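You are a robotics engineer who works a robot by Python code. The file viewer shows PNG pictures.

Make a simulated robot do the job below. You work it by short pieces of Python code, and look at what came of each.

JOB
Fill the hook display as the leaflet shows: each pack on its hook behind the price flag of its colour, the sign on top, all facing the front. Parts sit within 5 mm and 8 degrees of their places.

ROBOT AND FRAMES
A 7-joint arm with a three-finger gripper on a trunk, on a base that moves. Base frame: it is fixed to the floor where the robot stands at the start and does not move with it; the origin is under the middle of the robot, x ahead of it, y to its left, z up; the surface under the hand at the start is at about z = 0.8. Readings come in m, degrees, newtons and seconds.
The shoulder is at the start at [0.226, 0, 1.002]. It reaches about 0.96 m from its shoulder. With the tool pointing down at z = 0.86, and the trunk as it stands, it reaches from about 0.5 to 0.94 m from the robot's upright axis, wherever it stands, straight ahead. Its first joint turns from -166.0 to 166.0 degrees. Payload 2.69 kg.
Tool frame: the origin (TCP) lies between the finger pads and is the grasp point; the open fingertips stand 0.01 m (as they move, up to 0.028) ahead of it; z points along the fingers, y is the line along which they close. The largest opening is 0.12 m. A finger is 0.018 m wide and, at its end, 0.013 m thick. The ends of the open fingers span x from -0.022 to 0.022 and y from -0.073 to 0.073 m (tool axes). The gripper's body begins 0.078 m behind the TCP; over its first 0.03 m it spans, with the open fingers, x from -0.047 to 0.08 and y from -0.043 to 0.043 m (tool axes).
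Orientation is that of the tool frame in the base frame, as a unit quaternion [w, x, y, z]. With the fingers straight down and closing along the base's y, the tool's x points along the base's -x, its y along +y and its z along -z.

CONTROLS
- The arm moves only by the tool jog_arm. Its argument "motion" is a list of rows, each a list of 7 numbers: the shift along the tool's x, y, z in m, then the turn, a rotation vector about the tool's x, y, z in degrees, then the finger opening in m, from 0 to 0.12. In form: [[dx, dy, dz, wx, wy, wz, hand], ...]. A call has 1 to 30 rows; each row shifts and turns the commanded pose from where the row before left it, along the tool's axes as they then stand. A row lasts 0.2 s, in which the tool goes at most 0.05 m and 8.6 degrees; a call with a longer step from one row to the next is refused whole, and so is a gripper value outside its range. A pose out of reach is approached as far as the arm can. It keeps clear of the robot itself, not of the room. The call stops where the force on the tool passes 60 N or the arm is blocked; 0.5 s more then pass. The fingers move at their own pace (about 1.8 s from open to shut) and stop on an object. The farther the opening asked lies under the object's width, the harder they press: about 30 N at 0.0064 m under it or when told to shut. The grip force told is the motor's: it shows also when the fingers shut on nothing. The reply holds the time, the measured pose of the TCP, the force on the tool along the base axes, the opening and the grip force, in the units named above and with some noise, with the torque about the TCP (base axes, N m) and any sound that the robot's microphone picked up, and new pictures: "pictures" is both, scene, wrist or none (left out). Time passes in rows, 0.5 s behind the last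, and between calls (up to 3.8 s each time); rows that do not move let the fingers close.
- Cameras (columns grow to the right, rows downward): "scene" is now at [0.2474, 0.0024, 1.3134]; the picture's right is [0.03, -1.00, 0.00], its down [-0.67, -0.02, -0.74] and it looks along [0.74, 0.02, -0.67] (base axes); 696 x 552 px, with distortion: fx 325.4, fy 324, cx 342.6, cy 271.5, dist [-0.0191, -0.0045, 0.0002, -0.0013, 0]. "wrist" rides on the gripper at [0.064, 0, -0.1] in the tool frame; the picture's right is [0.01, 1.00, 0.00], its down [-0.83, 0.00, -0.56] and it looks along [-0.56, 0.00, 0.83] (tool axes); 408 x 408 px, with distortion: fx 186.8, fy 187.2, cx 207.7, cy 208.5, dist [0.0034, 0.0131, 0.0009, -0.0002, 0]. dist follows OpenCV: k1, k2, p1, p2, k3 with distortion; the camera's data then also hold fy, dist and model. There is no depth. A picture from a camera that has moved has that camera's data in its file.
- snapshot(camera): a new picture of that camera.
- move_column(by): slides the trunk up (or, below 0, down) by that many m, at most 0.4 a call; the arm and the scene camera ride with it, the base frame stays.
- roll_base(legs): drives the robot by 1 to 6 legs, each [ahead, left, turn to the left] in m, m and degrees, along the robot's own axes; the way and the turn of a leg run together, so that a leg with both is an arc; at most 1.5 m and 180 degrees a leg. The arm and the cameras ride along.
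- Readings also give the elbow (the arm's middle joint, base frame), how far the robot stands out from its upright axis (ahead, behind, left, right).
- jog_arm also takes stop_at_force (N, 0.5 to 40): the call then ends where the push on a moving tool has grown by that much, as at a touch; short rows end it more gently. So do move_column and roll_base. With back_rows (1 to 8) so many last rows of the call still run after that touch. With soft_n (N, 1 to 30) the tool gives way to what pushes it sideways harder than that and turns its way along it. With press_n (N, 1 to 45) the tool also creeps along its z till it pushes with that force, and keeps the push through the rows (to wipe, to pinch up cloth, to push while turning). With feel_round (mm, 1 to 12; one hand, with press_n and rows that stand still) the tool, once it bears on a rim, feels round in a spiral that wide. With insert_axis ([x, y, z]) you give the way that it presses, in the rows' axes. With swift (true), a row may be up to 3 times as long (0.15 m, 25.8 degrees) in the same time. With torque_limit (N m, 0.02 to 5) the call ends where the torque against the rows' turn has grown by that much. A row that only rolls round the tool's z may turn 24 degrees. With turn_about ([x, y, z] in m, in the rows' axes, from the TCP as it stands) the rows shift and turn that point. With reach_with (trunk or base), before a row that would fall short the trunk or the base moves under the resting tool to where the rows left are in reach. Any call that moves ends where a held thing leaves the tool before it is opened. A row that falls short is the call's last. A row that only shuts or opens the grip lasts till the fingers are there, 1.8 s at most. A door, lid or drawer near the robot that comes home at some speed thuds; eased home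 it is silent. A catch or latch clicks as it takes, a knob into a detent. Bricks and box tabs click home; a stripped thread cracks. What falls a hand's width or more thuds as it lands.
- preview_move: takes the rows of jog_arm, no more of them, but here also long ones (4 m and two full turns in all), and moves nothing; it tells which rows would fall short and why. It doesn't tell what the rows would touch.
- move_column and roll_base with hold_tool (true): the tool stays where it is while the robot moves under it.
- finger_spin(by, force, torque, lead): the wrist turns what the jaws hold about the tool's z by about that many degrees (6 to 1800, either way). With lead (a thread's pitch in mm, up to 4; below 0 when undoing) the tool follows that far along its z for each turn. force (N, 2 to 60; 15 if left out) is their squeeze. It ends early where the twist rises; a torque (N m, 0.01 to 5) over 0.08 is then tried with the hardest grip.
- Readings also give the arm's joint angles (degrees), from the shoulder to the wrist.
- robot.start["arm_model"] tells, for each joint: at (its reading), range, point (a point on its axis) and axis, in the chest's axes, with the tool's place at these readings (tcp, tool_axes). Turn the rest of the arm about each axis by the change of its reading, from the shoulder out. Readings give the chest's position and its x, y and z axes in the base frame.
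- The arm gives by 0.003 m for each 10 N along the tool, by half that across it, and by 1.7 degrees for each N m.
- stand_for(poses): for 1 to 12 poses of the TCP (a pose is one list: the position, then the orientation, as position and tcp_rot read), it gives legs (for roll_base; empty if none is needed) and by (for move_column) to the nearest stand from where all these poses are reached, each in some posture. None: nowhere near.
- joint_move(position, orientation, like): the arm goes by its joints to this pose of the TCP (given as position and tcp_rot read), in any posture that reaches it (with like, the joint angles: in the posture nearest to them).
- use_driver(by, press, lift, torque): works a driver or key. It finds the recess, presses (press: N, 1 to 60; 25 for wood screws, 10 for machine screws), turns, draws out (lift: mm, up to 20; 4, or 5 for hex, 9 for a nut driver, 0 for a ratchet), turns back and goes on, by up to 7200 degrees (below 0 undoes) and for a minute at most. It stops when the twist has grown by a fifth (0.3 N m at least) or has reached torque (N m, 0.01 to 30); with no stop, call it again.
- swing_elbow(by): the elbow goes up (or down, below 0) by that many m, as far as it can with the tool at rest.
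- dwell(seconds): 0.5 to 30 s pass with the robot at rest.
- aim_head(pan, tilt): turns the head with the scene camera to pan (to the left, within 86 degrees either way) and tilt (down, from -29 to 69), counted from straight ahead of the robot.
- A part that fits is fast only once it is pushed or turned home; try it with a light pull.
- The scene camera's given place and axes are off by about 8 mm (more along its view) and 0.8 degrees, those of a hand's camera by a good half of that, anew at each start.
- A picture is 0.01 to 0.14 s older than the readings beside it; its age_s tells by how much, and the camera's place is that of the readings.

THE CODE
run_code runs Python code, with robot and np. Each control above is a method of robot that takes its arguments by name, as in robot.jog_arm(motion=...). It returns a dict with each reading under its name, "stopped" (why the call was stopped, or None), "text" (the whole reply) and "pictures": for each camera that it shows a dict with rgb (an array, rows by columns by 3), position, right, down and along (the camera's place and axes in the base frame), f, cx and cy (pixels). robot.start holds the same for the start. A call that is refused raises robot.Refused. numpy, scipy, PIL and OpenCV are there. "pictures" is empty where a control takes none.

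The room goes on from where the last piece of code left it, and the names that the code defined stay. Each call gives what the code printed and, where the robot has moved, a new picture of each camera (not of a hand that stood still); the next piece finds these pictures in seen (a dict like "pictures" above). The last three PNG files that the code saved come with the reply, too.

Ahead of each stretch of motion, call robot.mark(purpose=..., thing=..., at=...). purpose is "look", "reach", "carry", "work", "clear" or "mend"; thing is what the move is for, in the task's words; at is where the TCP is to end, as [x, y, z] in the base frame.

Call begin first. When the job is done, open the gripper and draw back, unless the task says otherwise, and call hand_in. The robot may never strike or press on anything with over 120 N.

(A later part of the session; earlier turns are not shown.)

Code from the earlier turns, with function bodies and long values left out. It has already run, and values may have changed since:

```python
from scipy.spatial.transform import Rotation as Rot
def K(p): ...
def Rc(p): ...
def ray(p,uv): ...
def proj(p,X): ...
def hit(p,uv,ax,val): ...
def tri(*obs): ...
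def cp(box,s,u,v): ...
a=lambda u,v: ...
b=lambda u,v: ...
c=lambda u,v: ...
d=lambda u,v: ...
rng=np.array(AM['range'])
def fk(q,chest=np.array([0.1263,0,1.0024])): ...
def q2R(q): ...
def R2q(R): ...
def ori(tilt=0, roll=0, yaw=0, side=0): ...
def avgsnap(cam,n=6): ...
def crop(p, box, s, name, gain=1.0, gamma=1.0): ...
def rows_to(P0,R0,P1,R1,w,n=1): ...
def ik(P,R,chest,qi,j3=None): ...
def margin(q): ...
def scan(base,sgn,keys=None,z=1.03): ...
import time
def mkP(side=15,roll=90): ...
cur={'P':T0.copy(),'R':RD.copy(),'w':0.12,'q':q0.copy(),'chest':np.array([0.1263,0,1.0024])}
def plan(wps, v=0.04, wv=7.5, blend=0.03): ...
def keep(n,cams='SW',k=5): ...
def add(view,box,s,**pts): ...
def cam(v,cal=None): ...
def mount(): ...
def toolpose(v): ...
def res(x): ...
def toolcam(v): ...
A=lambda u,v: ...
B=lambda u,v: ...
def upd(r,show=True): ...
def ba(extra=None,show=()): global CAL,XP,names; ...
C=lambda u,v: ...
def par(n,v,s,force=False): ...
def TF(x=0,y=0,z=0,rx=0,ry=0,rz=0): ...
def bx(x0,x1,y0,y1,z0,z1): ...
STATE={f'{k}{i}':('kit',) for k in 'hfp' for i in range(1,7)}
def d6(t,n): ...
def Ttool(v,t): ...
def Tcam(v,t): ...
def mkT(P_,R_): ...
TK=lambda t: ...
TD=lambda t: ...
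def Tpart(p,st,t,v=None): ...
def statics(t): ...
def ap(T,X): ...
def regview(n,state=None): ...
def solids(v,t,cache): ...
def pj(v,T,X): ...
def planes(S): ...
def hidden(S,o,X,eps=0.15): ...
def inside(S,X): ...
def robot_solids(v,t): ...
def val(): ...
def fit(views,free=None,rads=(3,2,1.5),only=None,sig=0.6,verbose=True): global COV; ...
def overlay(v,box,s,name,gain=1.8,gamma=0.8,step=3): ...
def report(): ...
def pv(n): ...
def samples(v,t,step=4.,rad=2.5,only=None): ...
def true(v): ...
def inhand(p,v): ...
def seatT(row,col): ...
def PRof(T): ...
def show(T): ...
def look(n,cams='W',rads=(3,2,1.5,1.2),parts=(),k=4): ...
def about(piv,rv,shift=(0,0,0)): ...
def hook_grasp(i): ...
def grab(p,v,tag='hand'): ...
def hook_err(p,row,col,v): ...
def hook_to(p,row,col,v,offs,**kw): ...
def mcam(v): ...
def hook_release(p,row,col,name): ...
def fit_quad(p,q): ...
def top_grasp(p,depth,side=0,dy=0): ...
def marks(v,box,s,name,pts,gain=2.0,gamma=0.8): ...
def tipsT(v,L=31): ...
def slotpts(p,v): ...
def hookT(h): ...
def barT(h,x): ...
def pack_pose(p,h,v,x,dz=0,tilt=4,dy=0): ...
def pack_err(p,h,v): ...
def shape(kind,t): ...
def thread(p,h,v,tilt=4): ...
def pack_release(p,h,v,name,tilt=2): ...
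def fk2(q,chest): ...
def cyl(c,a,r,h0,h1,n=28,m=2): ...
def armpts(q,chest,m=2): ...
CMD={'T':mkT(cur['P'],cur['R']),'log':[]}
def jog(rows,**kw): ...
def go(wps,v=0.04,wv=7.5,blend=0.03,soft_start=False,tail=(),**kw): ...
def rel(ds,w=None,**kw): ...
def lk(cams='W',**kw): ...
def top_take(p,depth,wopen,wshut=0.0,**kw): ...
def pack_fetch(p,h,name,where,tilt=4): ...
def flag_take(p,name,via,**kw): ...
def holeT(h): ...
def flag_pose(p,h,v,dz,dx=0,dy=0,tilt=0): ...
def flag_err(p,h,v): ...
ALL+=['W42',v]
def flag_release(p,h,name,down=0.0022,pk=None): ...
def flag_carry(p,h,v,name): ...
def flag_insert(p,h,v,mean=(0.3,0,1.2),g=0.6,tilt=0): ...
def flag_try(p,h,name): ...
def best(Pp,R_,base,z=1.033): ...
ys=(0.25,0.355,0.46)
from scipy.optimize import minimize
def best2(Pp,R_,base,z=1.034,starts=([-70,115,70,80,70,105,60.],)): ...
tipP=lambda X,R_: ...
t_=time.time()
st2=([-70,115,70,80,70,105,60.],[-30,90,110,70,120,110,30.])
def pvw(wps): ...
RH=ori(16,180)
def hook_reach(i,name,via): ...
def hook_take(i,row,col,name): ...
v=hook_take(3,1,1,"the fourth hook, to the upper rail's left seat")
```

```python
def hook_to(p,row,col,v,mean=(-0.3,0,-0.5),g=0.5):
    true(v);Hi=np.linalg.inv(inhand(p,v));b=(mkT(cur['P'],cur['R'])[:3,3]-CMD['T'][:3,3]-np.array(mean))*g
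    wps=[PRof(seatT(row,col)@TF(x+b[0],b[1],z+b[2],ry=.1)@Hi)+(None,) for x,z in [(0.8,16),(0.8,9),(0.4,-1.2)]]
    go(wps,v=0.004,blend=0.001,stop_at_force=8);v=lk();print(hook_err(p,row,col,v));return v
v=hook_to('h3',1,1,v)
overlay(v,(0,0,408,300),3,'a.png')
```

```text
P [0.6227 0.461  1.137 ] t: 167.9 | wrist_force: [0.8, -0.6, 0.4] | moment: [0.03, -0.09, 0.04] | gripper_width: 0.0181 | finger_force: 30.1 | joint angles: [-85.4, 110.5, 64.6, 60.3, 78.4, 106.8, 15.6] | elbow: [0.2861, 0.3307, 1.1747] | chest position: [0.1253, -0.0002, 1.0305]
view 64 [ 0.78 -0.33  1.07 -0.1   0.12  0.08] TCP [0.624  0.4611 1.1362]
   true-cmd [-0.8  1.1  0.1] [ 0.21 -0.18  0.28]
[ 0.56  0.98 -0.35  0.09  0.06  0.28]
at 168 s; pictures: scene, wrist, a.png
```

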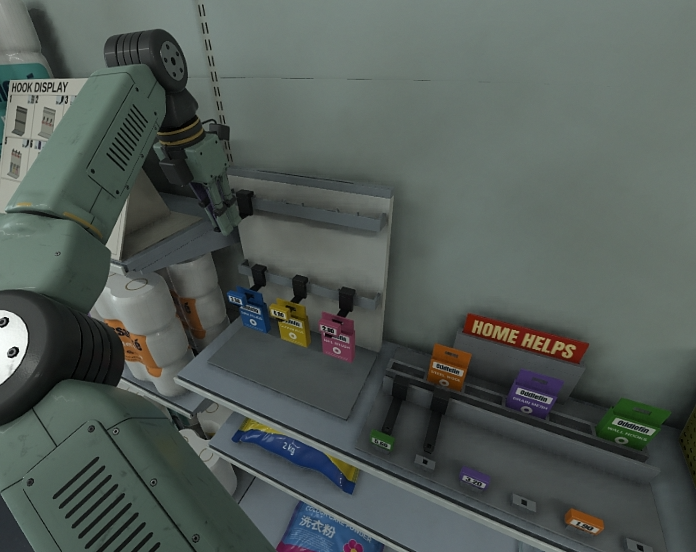

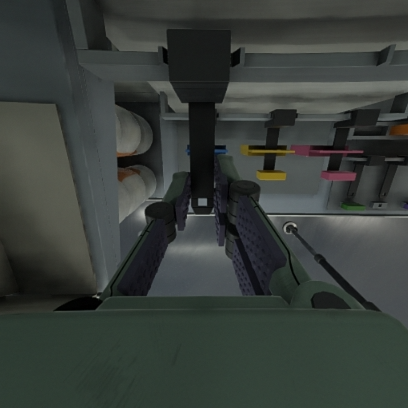

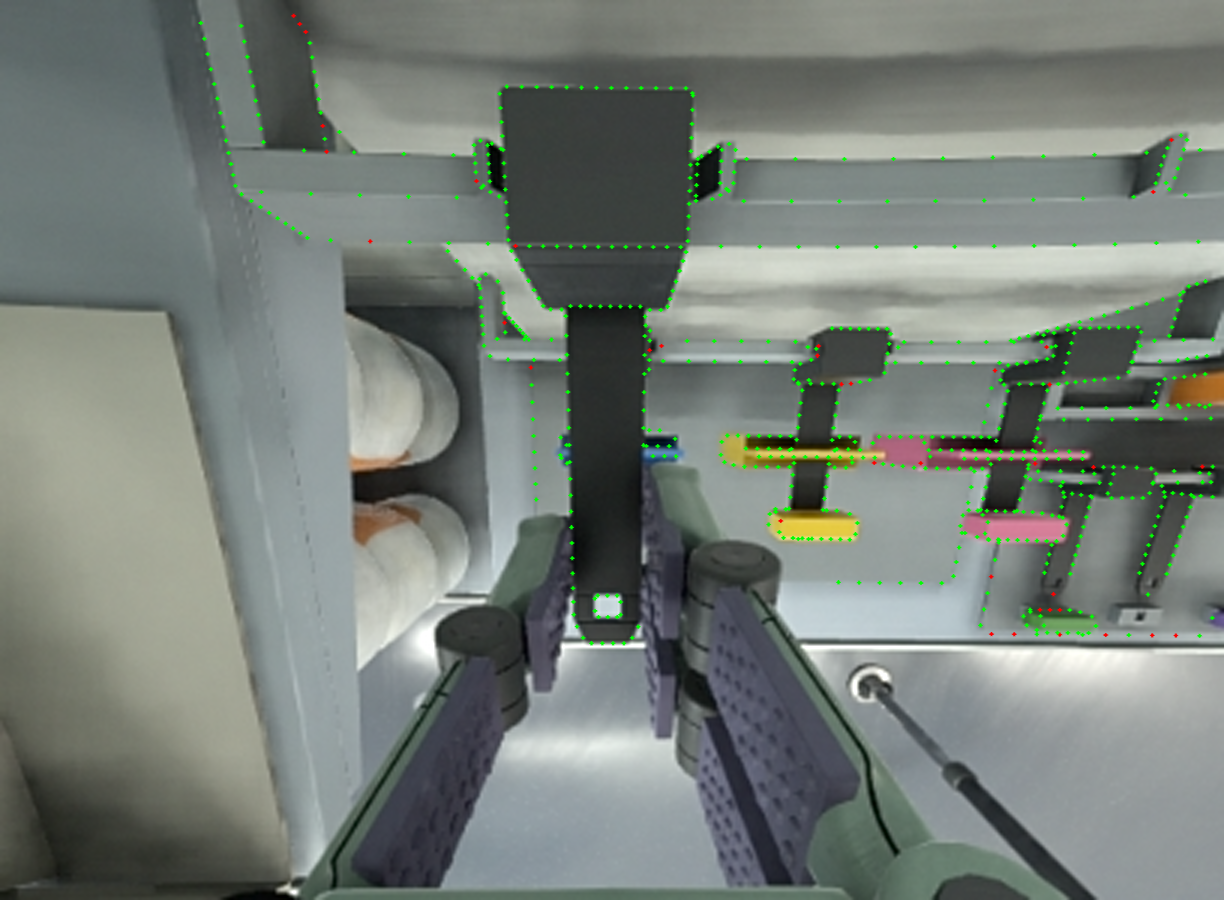

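```python
v1=hook_release('h3',1,1,"the fourth hook")
P0=cur['P'].copy()
hook_reach(2,"the fifth hook",[([0.565,P0[1]-0.025,P0[2]+0.005],None),([0.55,0.17,1.07],None)])
v=hook_take(2,1,0,"the fifth hook, to the upper rail's middle seat")
overlay(v,(0,0,408,300),3,'a.png')
```

```text
P [0.6155 0.4595 1.1607] t: 169.4 | wrist_force: [0.2, -0.5, -0.1] | moment: [0.0, 0.04, 0.03] | gripper_width: 0.0367 | finger_force: 0.0 | joint angles: [-84.8, 112.9, 63.8, 56.9, 77.7, 108.9, 17.1] | elbow: [0.2875, 0.3199, 1.1839] | chest position: [0.1254, -0.0002, 1.0304]
view 65 [ 0.   -1.2  -0.67  0.03  0.06  0.11] TCP [0.6154 0.4608 1.1613]
   true-cmd [-1.4  0.6  0.2] [ 0.16 -0.27  0.27]
h3 [-0.07  0.88 -0.18  0.07 -1.07  0.02]
P [0.5611 0.0338 0.8727] t: 173.1 | wrist_force: [-0.1, -0.3, 0.1] | moment: [-0.05, -0.01, -0.03] | gripper_width: 0.0367 | finger_force: 0.0 | joint angles: [-83.1, 108.9, 80.9, 145.3, 86.4, 72.7, -66.0] | elbow: [0.2992, 0.3315, 1.1531] | chest position: [0.1253, -0.0002, 1.0302]
view 66 [ 0.1  -1.46  1.17  0.08  0.01  0.11] TCP [0.5615 0.0354 0.8716]
   true-cmd [-1.1  0.2  0.2] [ 0.3  -0.06  0.33]
P [0.565  0.0365 0.8398] t: 175.6 | wrist_force: [-0.9, -0.4, 0.1] | mean force: [0.16, 0.18, -0.06] | moment: [-0.04, 0.0, 0.0] | gripper_width: 0.0184 | finger_force: 29.0 | joint angles: [-81.6, 107.4, 87.4, 145.7, 92.8, 70.7, -67.9] | elbow: [0.3109, 0.3328, 1.1379] | chest position: [0.1253, -0.0002, 1.0301]
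view 67 [-0.54 -0.16 -0.81  0.05  0.08 -0.  ] TCP [0.5644 0.0367 0.8404]
   true-cmd [-1.3  0.6 -0. ] [0.26 0.11 0.34]
P [0.5616 0.0374 0.865 ] t: 176.7 | wrist_force: [0.2, -0.3, -0.6] | moment: [-0.05, 0.01, -0.04] | gripper_width: 0.0184 | finger_force: 29.7 | joint angles: [-83.2, 108.6, 82.3, 145.5, 87.7, 72.1, -66.1] | elbow: [0.3024, 0.3335, 1.1488] | chest position: [0.1252, -0.0002, 1.0301]
P [0.6174 0.3582 1.1581] t: 180.1 | wrist_force: [-0.5, -0.3, -0.3] | moment: [-0.01, 0.01, 0.01] | gripper_width: 0.0177 | finger_force: 29.9 | joint angles: [-89.1, 111.4, 59.0, 78.4, 71.8, 108.0, -1.1] | elbow: [0.2579, 0.3289, 1.1803] | chest position: [0.1263, -0.0006, 1.0317]
view 68 [ 0.43 -0.61  0.36  0.04  0.1   0.05] TCP [0.6181 0.3588 1.1579]
   true-cmd [-3.6  2.1 -1.5] [ 0.06 -0.24  0.14]
[-6.14  2.59 21.61 -0.12  0.48 -0.61] 1141.0465490405047 [ 0.43 -0.61  0.38  0.04  0.1   0.05]
at 180 s; pictures: scene, wrist, a.png
```

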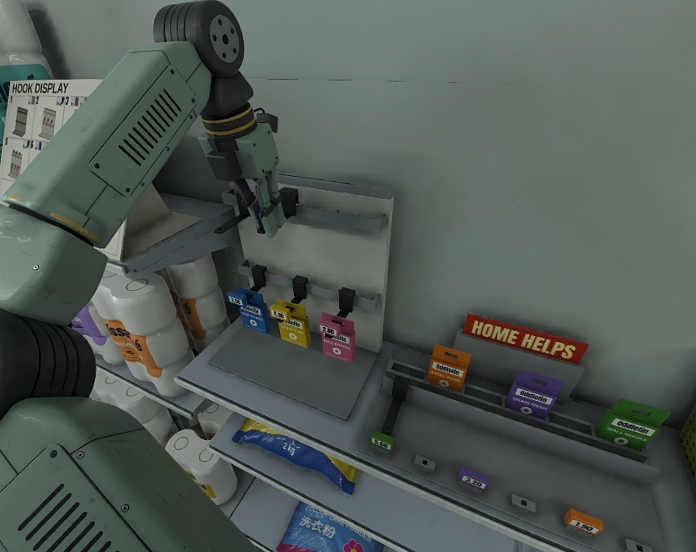

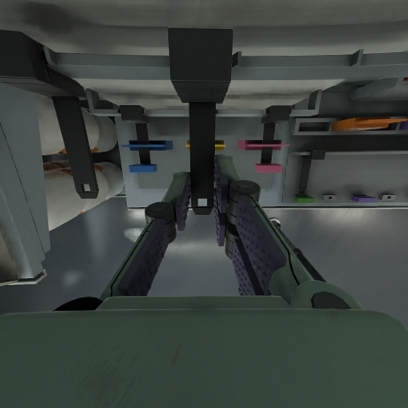

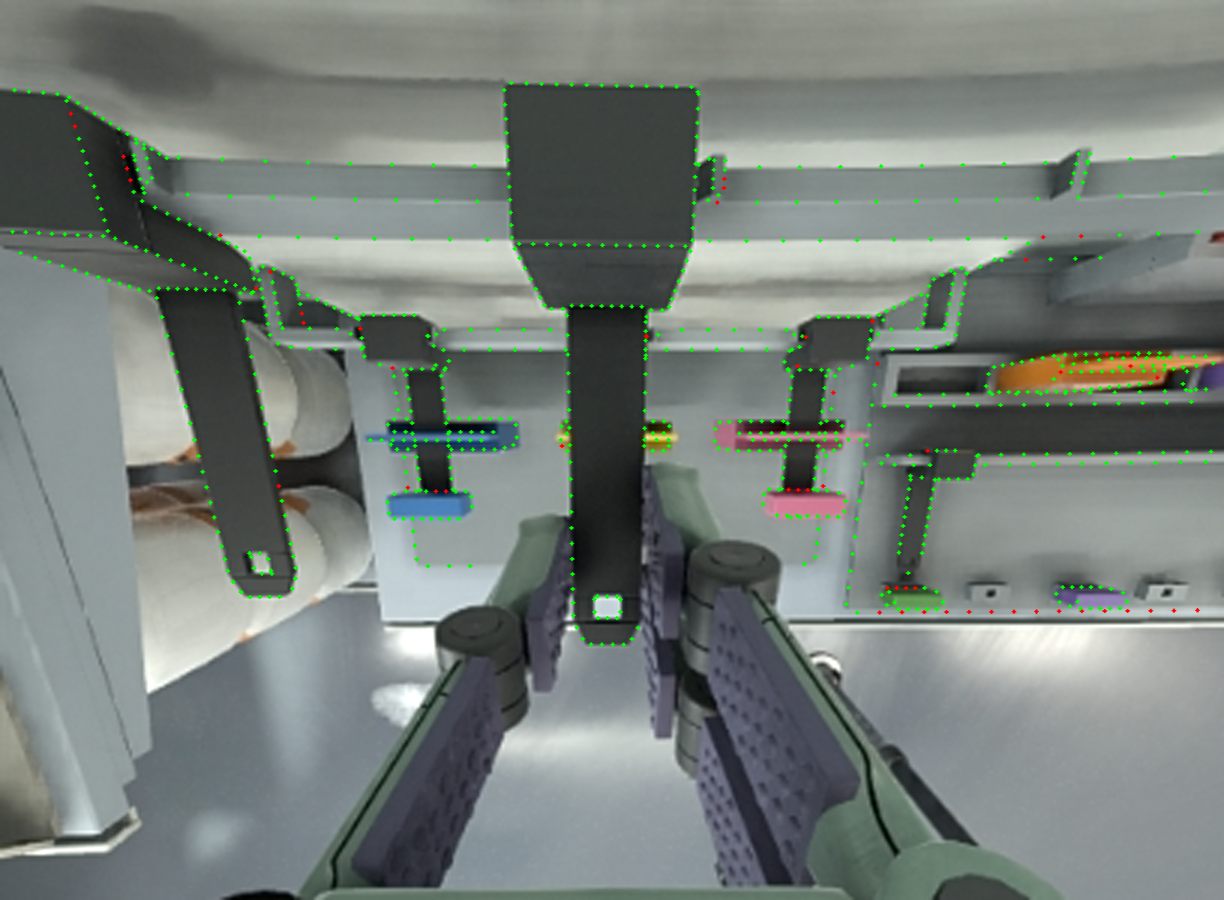

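```python
v=hook_to('h2',1,0,v,mean=(-1.9,0.8,-0.3))
overlay(v,(0,0,408,300),3,'a.png')
```

```text
P [0.6246 0.3546 1.135 ] t: 182.1 | wrist_force: [-4.3, 0.1, 1.4] | moment: [-0.04, -0.06, 0.03] | gripper_width: 0.0177 | finger_force: 29.9 | joint angles: [-89.7, 109.4, 59.9, 82.1, 72.9, 105.5, -3.3] | elbow: [0.2606, 0.3349, 1.1681] | chest position: [0.126, -0.0006, 1.0318]
view 69 [ 0.58  0.15 -1.07 -0.04  0.02  0.05] TCP [0.6249 0.3544 1.1362]
   true-cmd [-2.4  0.2  0.7] [ 0.17 -0.36  0.06]
[ 0.59 -1.35  0.41  0.12 -0.02 -0.06]
at 182 s; pictures: scene, wrist, a.png
```

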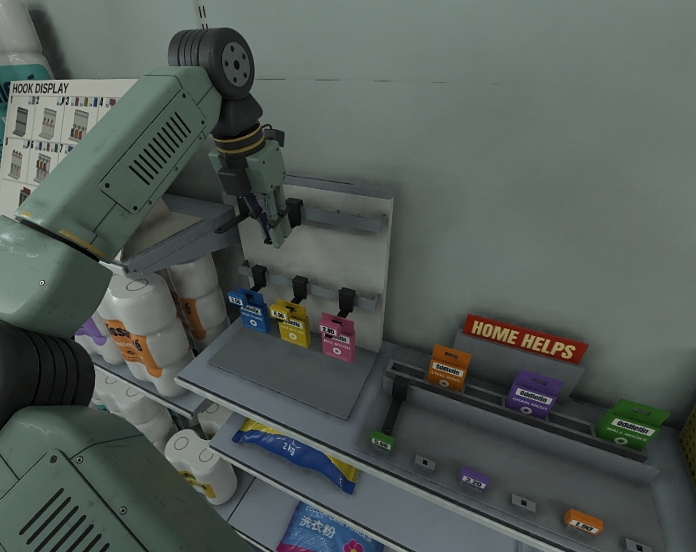

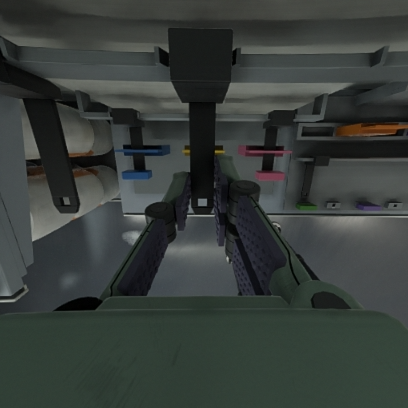

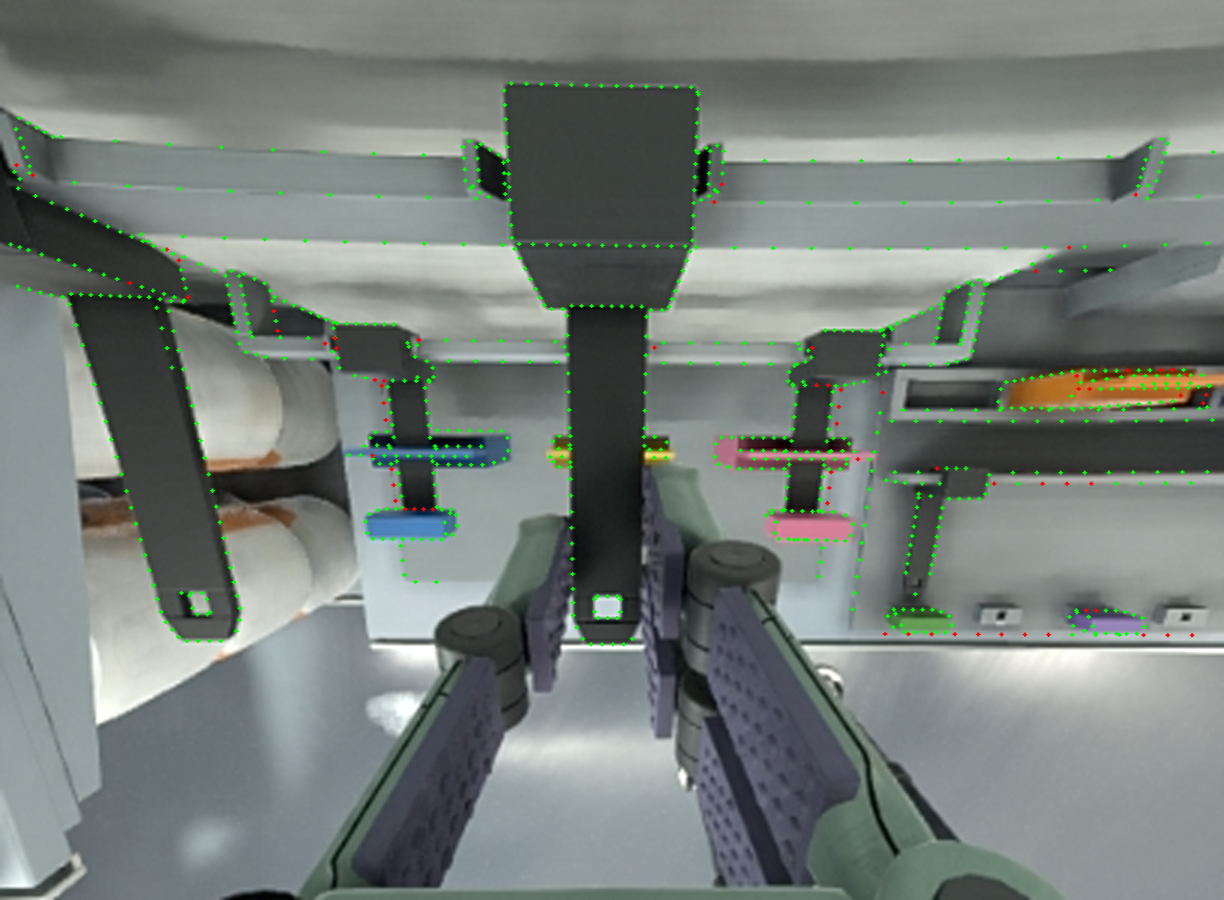

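```python
v1=hook_release('h2',1,0,"the fifth hook")
P0=cur['P'].copy()
hook_reach(1,"the sixth hook",[([0.565,P0[1]-0.025,P0[2]+0.005],None),([0.55,0.17,1.06],None)])
v=hook_take(1,1,-1,"the sixth hook, to the upper rail's right seat")
overlay(v,(0,0,408,300),3,'a.png')
```

```text
P [0.6185 0.3533 1.1619] t: 184.0 | wrist_force: [0.6, -0.1, -0.2] | moment: [-0.04, -0.01, -0.01] | gripper_width: 0.0364 | finger_force: 0.0 | joint angles: [-89.4, 111.6, 58.6, 79.1, 71.5, 107.6, -2.3] | elbow: [0.2574, 0.3246, 1.1813] | chest position: [0.1264, -0.0006, 1.0317]
view 70 [-0.35 -0.8   0.74  0.05 -0.    0.07] TCP [0.6183 0.3542 1.1611]
   true-cmd [-1.2 -0.1  0.4] [ 0.1  -0.32  0.08]
h2 [-0.12 -1.02 -0.13  0.08 -1.13 -0.03]
P [0.5619 0.1116 0.8684] t: 187.0 | wrist_force: [-0.3, -0.7, -0.4] | moment: [0.02, -0.03, 0.01] | gripper_width: 0.0364 | finger_force: 0.0 | joint angles: [-94.2, 98.6, 80.2, 142.0, 89.1, 79.0, -50.2] | elbow: [0.2342, 0.3547, 1.093] | chest position: [0.1264, -0.0006, 1.0318]
view 71 [ 0.43 -0.58  0.82 -0.1   0.16 -0.05] TCP [0.5628 0.112  0.8678]
   true-cmd [-0.3  1.7 -2.7] [ 0.12 -0.14  0.01]
P [0.561  0.1089 0.8429] t: 189.0 | wrist_force: [-1.2, 0.5, -0.3] | mean force: [-0.03, 0.06, 0.05] | moment: [-0.03, 0.0, -0.01] | gripper_width: 0.018 | finger_force: 30.5 | joint angles: [-93.6, 97.2, 84.8, 143.1, 93.9, 77.4, -51.7] | elbow: [0.2404, 0.3584, 1.08] | chest position: [0.1264, -0.0006, 1.0317]
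view 72 [ 0.35 -1.48  0.68 -0.04  0.05 -0.23] TCP [0.5616 0.1104 0.8424]
   true-cmd [-2.5  1.3 -0.9] [0.07 0.12 0.07]
P [0.5616 0.1094 0.867 ] t: 190.4 | wrist_force: [-0.7, 0.7, -0.6] | moment: [-0.04, 0.01, 0.02] | gripper_width: 0.018 | finger_force: 29.8 | joint angles: [-94.1, 98.6, 80.5, 142.5, 89.4, 78.8, -50.7] | elbow: [0.2367, 0.3572, 1.0953] | chest position: [0.1264, -0.0006, 1.0317]
P [0.6158 0.252  1.1627] t: 193.0 | wrist_force: [0.6, -0.1, 0.2] | moment: [0.02, 0.05, 0.01] | gripper_width: 0.018 | finger_force: 30.4 | joint angles: [-88.3, 112.6, 54.5, 92.8, 66.7, 107.2, -18.5] | elbow: [0.2647, 0.3218, 1.1905] | chest position: [0.1265, -0.0005, 1.0318]
view 73 [ 0.14 -0.63  0.35  0.02  0.07  0.02] TCP [0.6162 0.2526 1.1624]
   true-cmd [-1.2  0.9 -1.1] [0.16 0.07 0.21]
[-6.81  2.1  23.53  0.04  1.22  0.03] 1141.056546443335 [ 0.14 -0.63  0.34  0.02  0.07  0.02]
at 193 s; pictures: scene, wrist, a.png
```

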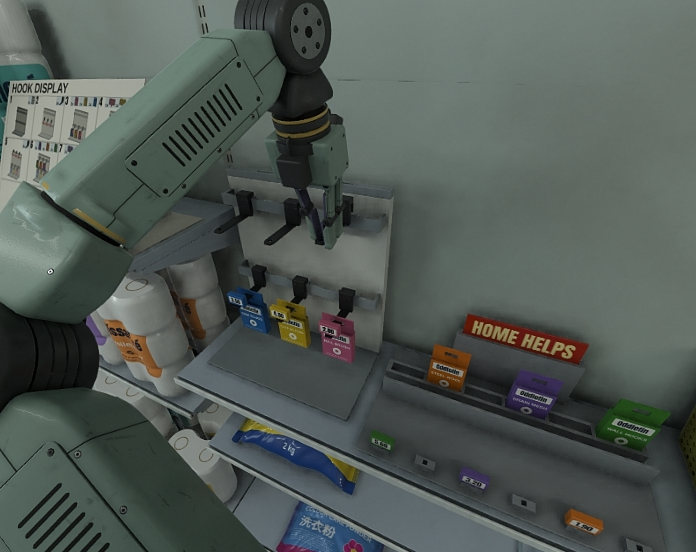

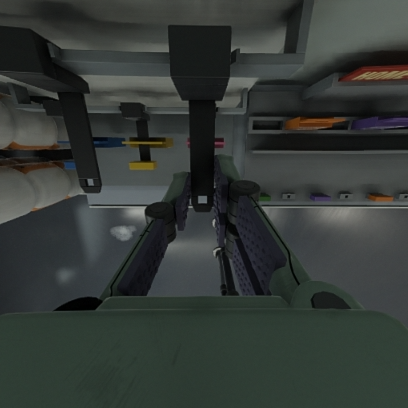

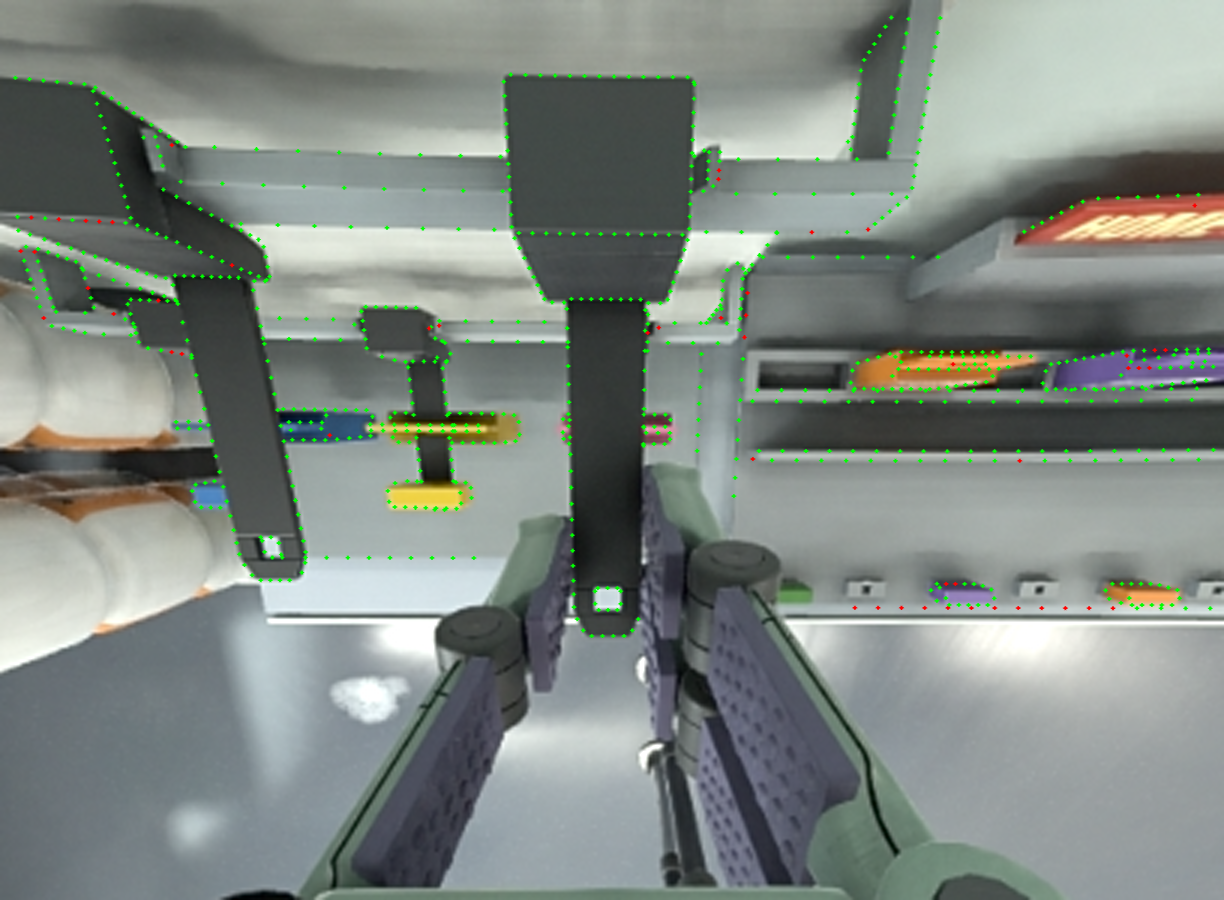

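```python
v=hook_to('h1',1,-1,v,mean=(-1.3,0.5,-0.3))
overlay(v,(0,0,408,300),3,'a.png')
```

```text
P [0.6237 0.2505 1.1368] t: 195.1 | wrist_force: [1.3, 0.2, 0.8] | moment: [0.0, 0.0, -0.01] | gripper_width: 0.018 | finger_force: 30.1 | joint angles: [-88.9, 110.2, 55.8, 96.7, 68.6, 104.0, -19.9] | elbow: [0.2615, 0.3288, 1.1774] | chest position: [0.1264, -0.0006, 1.0318]
view 74 [-0.39  0.24 -0.83  0.02  0.17  0.05] TCP [0.6234 0.2503 1.1375]
   true-cmd [-1.5  0.5  0.4] [ 0.25 -0.06  0.29]
[ 0.19 -0.22 -0.12  0.09 -0.02  0.09]
at 195 s; pictures: scene, wrist, a.png
```

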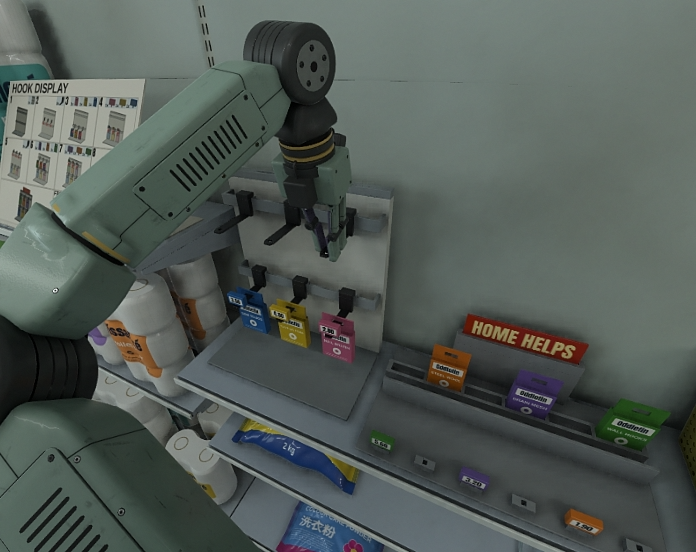

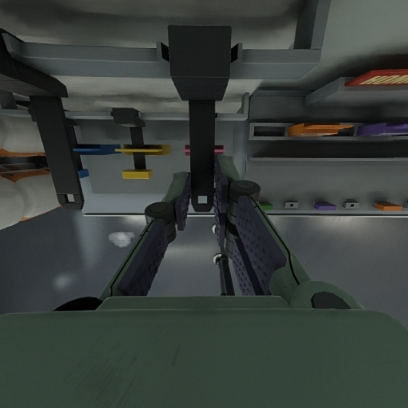

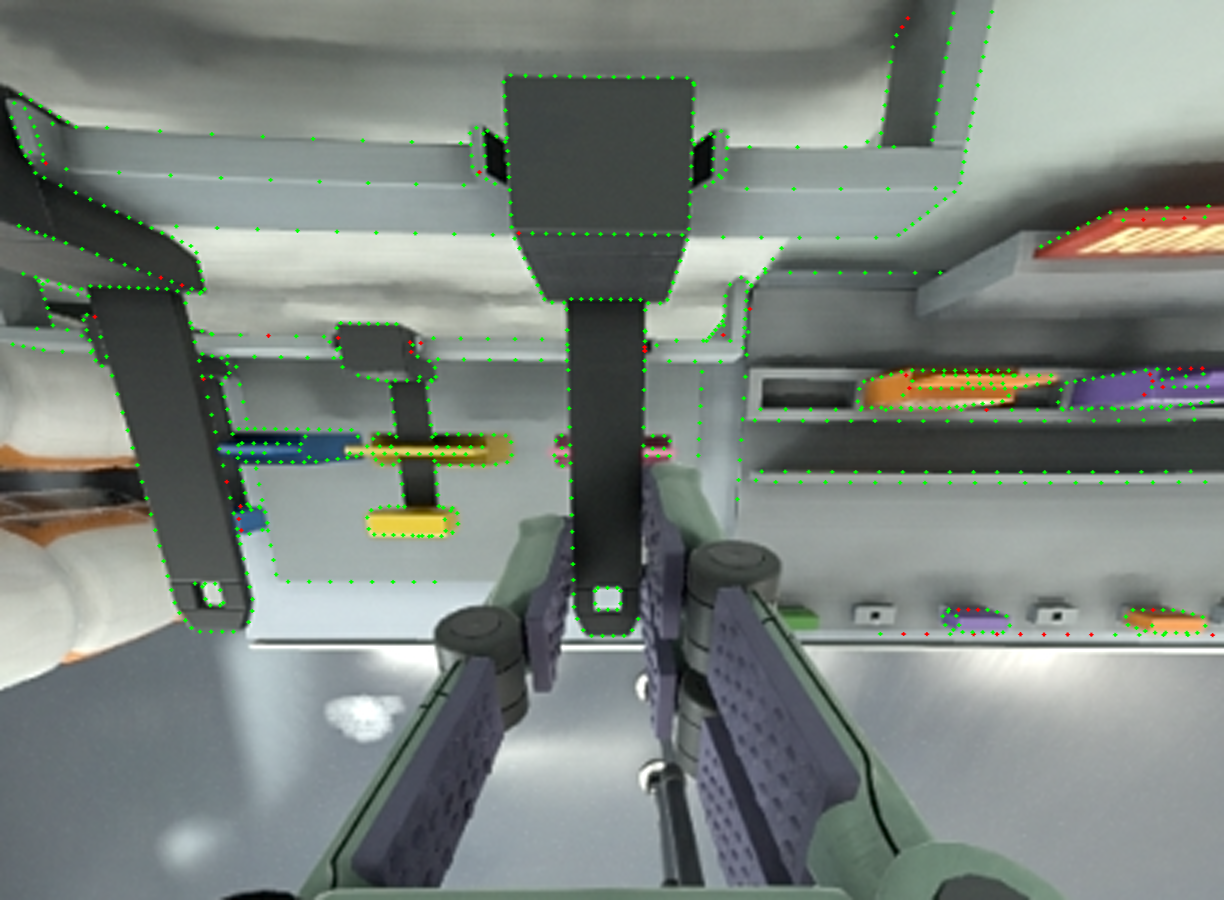

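```python
v1=hook_release('h1',1,-1,"the sixth hook")
def pack_fetch(p,h,name,where,via,tilt=6):
    Pg,Rg=top_grasp(p,8.0)
    robot.mark(purpose="reach", thing=name, at=list(Pg))
    go([(p_,R_,0.018) for p_,R_ in via]+[(Pg+[-0.005,0,0.05],Rg,0.018),(Pg+[0,0,0.022],Rg,0.018)],v=0.035,blend=0.025)
    lk();v=top_take(p,8.0,0.014)
    Pt,Rt=pack_pose(p,h,v,-101,tilt=tilt);P0=cur['P'].copy()
    robot.mark(purpose="carry", thing=name+", onto "+where, at=list(pack_pose(p,h,v,-35,tilt=tilt)[0]))
    go([(P0+[0,0,0.07],None,None),([0.61,P0[1]+0.03,1.025],Rt,None),([0.555,0.17,1.11],Rt,None),([0.562,Pt[1],Pt[2]],Rt,None),(Pt,Rt,None)],v=0.033,blend=0.025,soft_start=True) if p!='p6' else (go([(P0+[0,0,0.045],None,None)],v=0.02,soft_start=True),go([(P0+[-0.01,0,0.07],None,None),([0.61,P0[1]+0.04,1.025],Rt,None),([0.555,0.17,1.11],Rt,None),([0.562,Pt[1],Pt[2]],Rt,None),(Pt,Rt,None)],v=0.035,blend=0.025))
    v=lk('WS');print(pack_err(p,h,v),inhand(p,v)[:3,3]);return v
v=pack_fetch('p6','h3',"the green pack","the upper left hook",[([0.60,0.17,1.155],ori(14,-165))])
overlay(v,(0,0,408,300),3,'a.png')
```

```text
P [0.6145 0.2493 1.1629] t: 196.7 | wrist_force: [0.1, -0.1, -0.7] | moment: [0.05, 0.0, -0.02] | gripper_width: 0.0362 | finger_force: 0.0 | joint angles: [-89.1, 112.2, 53.8, 94.1, 66.8, 106.3, -19.1] | elbow: [0.2588, 0.3256, 1.1889] | chest position: [0.1265, -0.0005, 1.0318]
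view 75 [-0.27 -1.14 -0.13  0.04  0.1   0.09] TCP [0.6144 0.2505 1.163 ]
   true-cmd [-2.5  0.5  0.9] [ 0.25 -0.06  0.33]
h1 [-0.04 -0.06 -0.2  -0.01 -1.08 -0.09]
P [ 0.7022 -0.2618  0.9606] t: 200.6 | wrist_force: [0.0, -0.1, 0.1] | moment: [-0.04, -0.02, -0.03] | gripper_width: 0.0183 | finger_force: 0.1 | joint angles: [-17.3, 107.7, 84.0, 88.0, 72.4, 96.3, 17.2] | elbow: [0.5629, 0.0668, 1.1477] | chest position: [0.1264, -0.0005, 1.0318]
view 76 [-0.53 -0.16  0.59  0.07 -0.07 -0.02] TCP [ 0.7025 -0.2611  0.96  ]
   true-cmd [3.6 0.3 1.4] [ 0.14 -0.08  0.05]
P [ 0.6978 -0.2609  0.9352] t: 202.9 | wrist_force: [0.4, -0.2, -0.1] | mean force: [0.15, -0.01, -0.44] | moment: [-0.03, 0.01, -0.03] | gripper_width: 0.0035 | finger_force: 26.9 | joint angles: [-18.2, 106.0, 85.5, 90.9, 73.9, 94.1, 15.4] | elbow: [0.565, 0.0768, 1.1338] | chest position: [0.1264, -0.0006, 1.0318]
view 77 [-0.79 -0.27  0.63  0.09 -0.08 -0.07] TCP [ 0.6982 -0.26    0.9346]
   true-cmd [ 2.4 -0.1  0.5] [ 0.17 -0.17  0.43]
in tool [-0.4074 -0.2677 21.6909]
P [ 0.6983 -0.2596  0.9794] t: 204.3 | wrist_force: [-0.2, 0.1, 0.2] | moment: [0.02, 0.01, -0.01] | gripper_width: 0.0035 | finger_force: 27.0 | joint angles: [-17.4, 109.1, 82.7, 87.5, 71.0, 97.7, 16.7] | elbow: [0.5633, 0.0667, 1.1548] | chest position: [0.1264, -0.0006, 1.0318]
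Traceback (most recent call last):
  File "code62", line 12, in <module>
    v=pack_fetch('p6','h3',"the green pack","the upper left hook",[([0.60,0.17,1.155],ori(14,-165))])
  File "code62", line 10, in pack_fetch
    go([(P0+[0,0,0.07],None,None),([0.61,P0[1]+0.03,1.025],Rt,None),([0.555,0.17,1.11],Rt,None),([0.562,Pt[1],Pt[2]],Rt,None),(Pt,Rt,None)],v=0.033,blend=0.025,soft_start=True) if p!='p6' else (go([(P0+[0,0,0.045],None,None)],v=0.02,soft_start=True),go([(P0+[-0.01,0,0.07],None,None),([0.61,P0[1]+0.04,1.025],Rt,None),([0.555,0.17,1.11],Rt,None),([0.562,Pt[1],Pt[2]],Rt,None),(Pt,Rt,None)],v=0.035,blend=0.025))
                                                                                                                                                                                                                                                          ~~^^^^^^^^^^^^^^^^^^^^^^^^^^^^^^^^^^^^^^^^^^^^^^^^^^^^^^^^^^^^^^^^^^^^^^^^^^^^^^^^^^^^^^^^^^^^^^^^^^^^^^^^^^^^^^^^^^^^^^^^^^^^^^^^^^^^^^^^^^^^^^^^^^^^^^^^^^^^^^
  File "code41", line 16, in go
    if 'every row is in reach' not in pv_: raise RuntimeError(pv_)
                                           ^^^^^^^^^^^^^^^^^^^^^^^
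RuntimeError: would fall short: row 24, 25 (row 24: the arm would meet the robot's body; short by 0.021 m and 0.0 degrees; another posture of the arm reaches the last pose; with reach_with the robot looks for a place from which the rows are in reach)
at 204 s; pictures: scene, wrist
```

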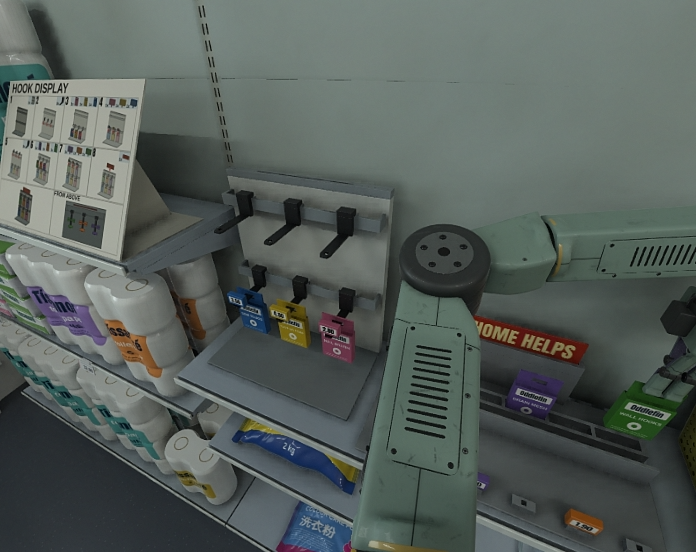

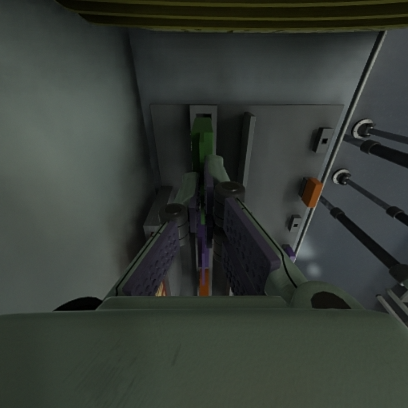

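```python
v=lk('WS');ALL.append('S'+v[1:])
def pvp(wps,v_=0.045):
    rows=plan([(p_,R_,None) for p_,R_ in wps],v_,8,0.025);return len(rows),robot.preview_move(motion=rows)['text']
P0=cur['P'].copy()
for h in ('h3','h2','h1'):
  for tl in (6,8,10,13):
    Pt,Rt=pack_pose('p6',h,v,-101,tilt=tl);Pe,_=pack_pose('p6',h,v,-35,tilt=tl)
    print(h,tl,pvp([(P0+[-0.01,0,0.025],None),([0.61,-0.22,1.025],Rt),([0.555,0.17,1.11],Rt),([0.562,Pt[1],Pt[2]],Rt),(Pt,Rt),(Pe,Rt),(Pe+[0,0,0.013],Rt)]))
```

```text
view 78 [ 0.27  0.02  0.68  0.09  0.05 -0.03] TCP [ 0.6984 -0.26    0.9788]
   true-cmd [ 2.5 -0.2 -0.3] [ 0.03 -0.15  0.24]
h3 6 (22, "would fall short: row 19, 20, 21, 22 (row 19: the arm would meet the robot's body; short by 0.033 m and 0.0 degrees; another posture of the arm reaches the last pose; with reach_with the robot looks for a place from which the rows are in reach)")
h3 8 (22, 'every row is in reach')
h3 10 (22, 'every row is in reach')
h3 13 (22, 'every row is in reach')
h2 6 (19, "would fall short: row 17, 19 (row 17: the arm would meet the robot's body; short by 0.02 m and 0.0 degrees; another posture of the arm reaches the last pose; with reach_with the robot looks for a place from which the rows are in reach)")
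h2 8 (19, 'every row is in reach')
h2 10 (19, 'every row is in reach')
h2 13 (19, 'every row is in reach')
h1 6 (17, 'every row is in reach')
h1 8 (17, 'every row is in reach')
h1 10 (17, 'every row is in reach')
h1 13 (17, 'every row is in reach')
at 204 s; pictures: scene, wrist
```

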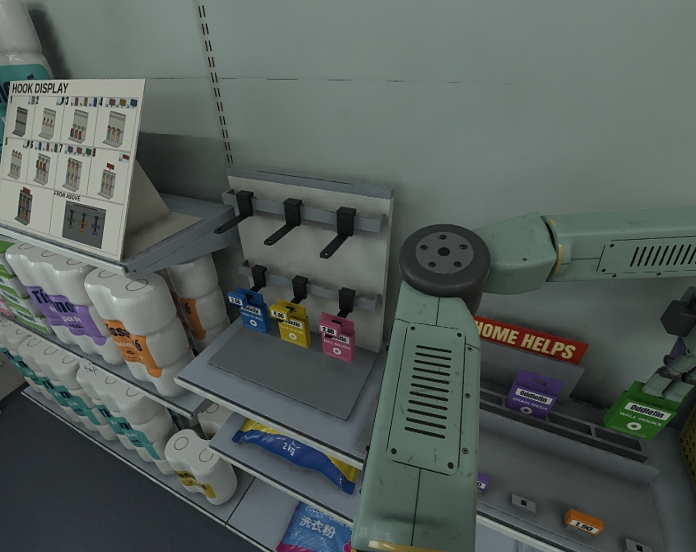

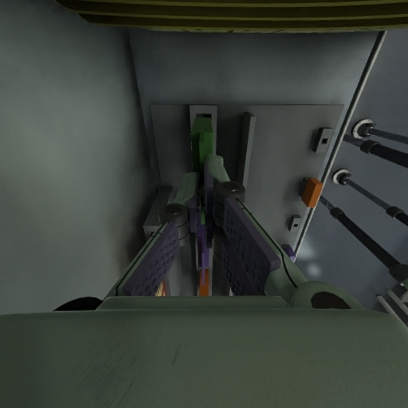

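```python
TL=8.5
Pt,Rt=pack_pose('p6','h3',v,-101,dz=0.5,tilt=TL)
go([(P0+[-0.01,0,0.025],None,None),([0.61,-0.22,1.025],Rt,None),([0.555,0.17,1.11],Rt,None),([0.562,Pt[1],Pt[2]],Rt,None),(Pt,Rt,None)],v=0.035,blend=0.025)
v=lk('WS');print(pack_err('p6','h3',v),inhand('p6',v)[:3,3])
overlay(v,(0,0,408,300),3,'a.png')
```

```text
P [0.5804 0.4584 1.1447] t: 210.5 | wrist_force: [0.0, -0.1, -0.9] | moment: [-0.02, -0.03, 0.02] | gripper_width: 0.0035 | finger_force: 27.1 | joint angles: [-87.1, 112.3, 64.9, 60.1, 78.2, 114.7, 107.8] | elbow: [0.2746, 0.3254, 1.1817] | chest position: [0.1265, -0.0006, 1.0317]
view 79 [-0.84  0.53 -0.71 -0.05  0.06 -0.03] TCP [0.5797 0.4591 1.1453]
   true-cmd [-2.4 -2.1  2.1] [ 0.08  0.2  -0.04]
[-102.4    -1.12    2.83    0.01   -7.09   -0.47] [-0.4048  0.4133 21.8064]
at 210 s; pictures: scene, wrist, a.png
```

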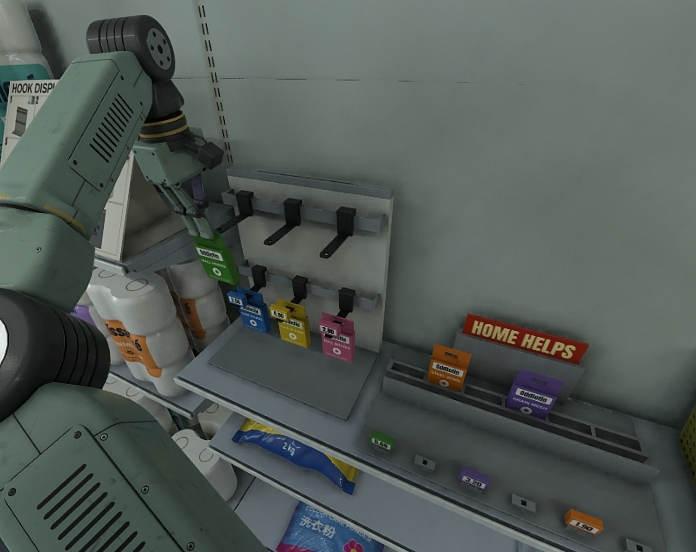

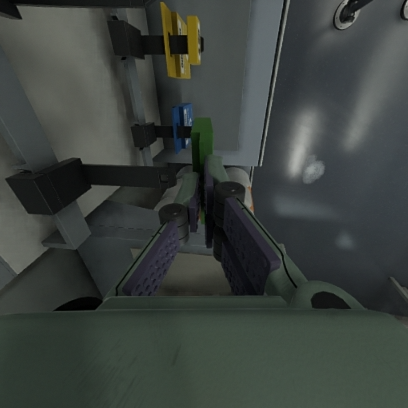

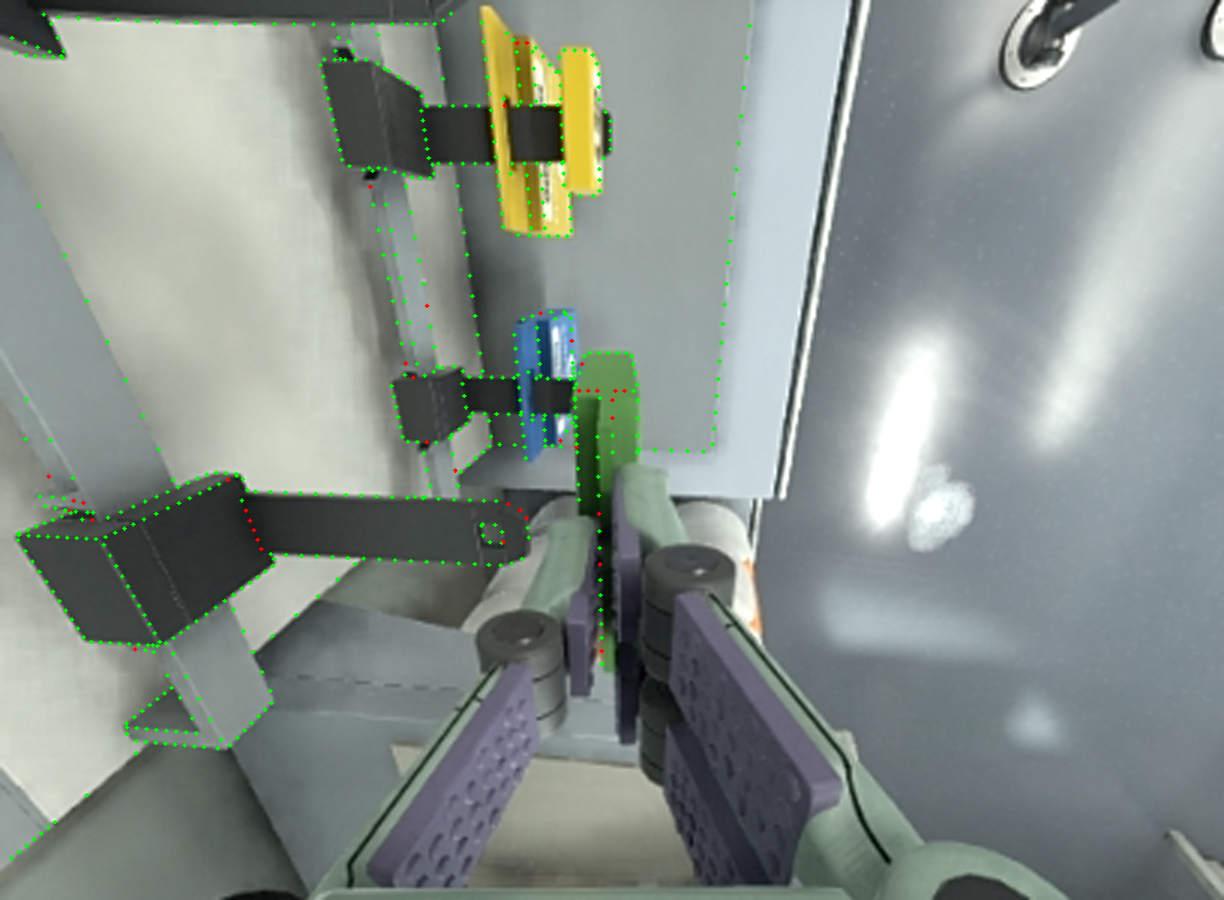

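```python
def thread(p,h,v,tilt=TL,mean=(-2,0,0.7),g=0.5):
    true(v);b=(mkT(cur['P'],cur['R'])[:3,3]-CMD['T'][:3,3]-np.array(mean))*g
    go([pack_pose(p,h,v,x,dz=0.3+b[2],tilt=tilt,dy=b[1])+(None,) for x in (-93,-35.5)],v=0.005,blend=0.001,stop_at_force=3)
    v=lk();print(pack_err(p,h,v));return v
v=thread('p6','h3',v)
overlay(v,(0,0,408,300),3,'a.png')
```

```text
P [0.6469 0.4613 1.1432] t: 214.6 | wrist_force: [0.6, -0.3, 0.0] | moment: [0.01, -0.01, 0.05] | gripper_width: 0.0035 | finger_force: 26.9 | joint angles: [-74.4, 114.0, 69.9, 44.8, 82.0, 113.1, 111.7] | elbow: [0.3463, 0.3015, 1.1913] | chest position: [0.1264, -0.0005, 1.0317]
view 80 [-0.21  1.13 -0.31 -0.   -0.02  0.01] TCP [0.6457 0.4615 1.1433]
   true-cmd [-3.1 -0.4  0.4] [ 0.   -0.12 -0.01]
[-36.2    0.61  -0.17  -0.31  -7.48   0.2 ]
at 215 s; pictures: scene, wrist, a.png
```

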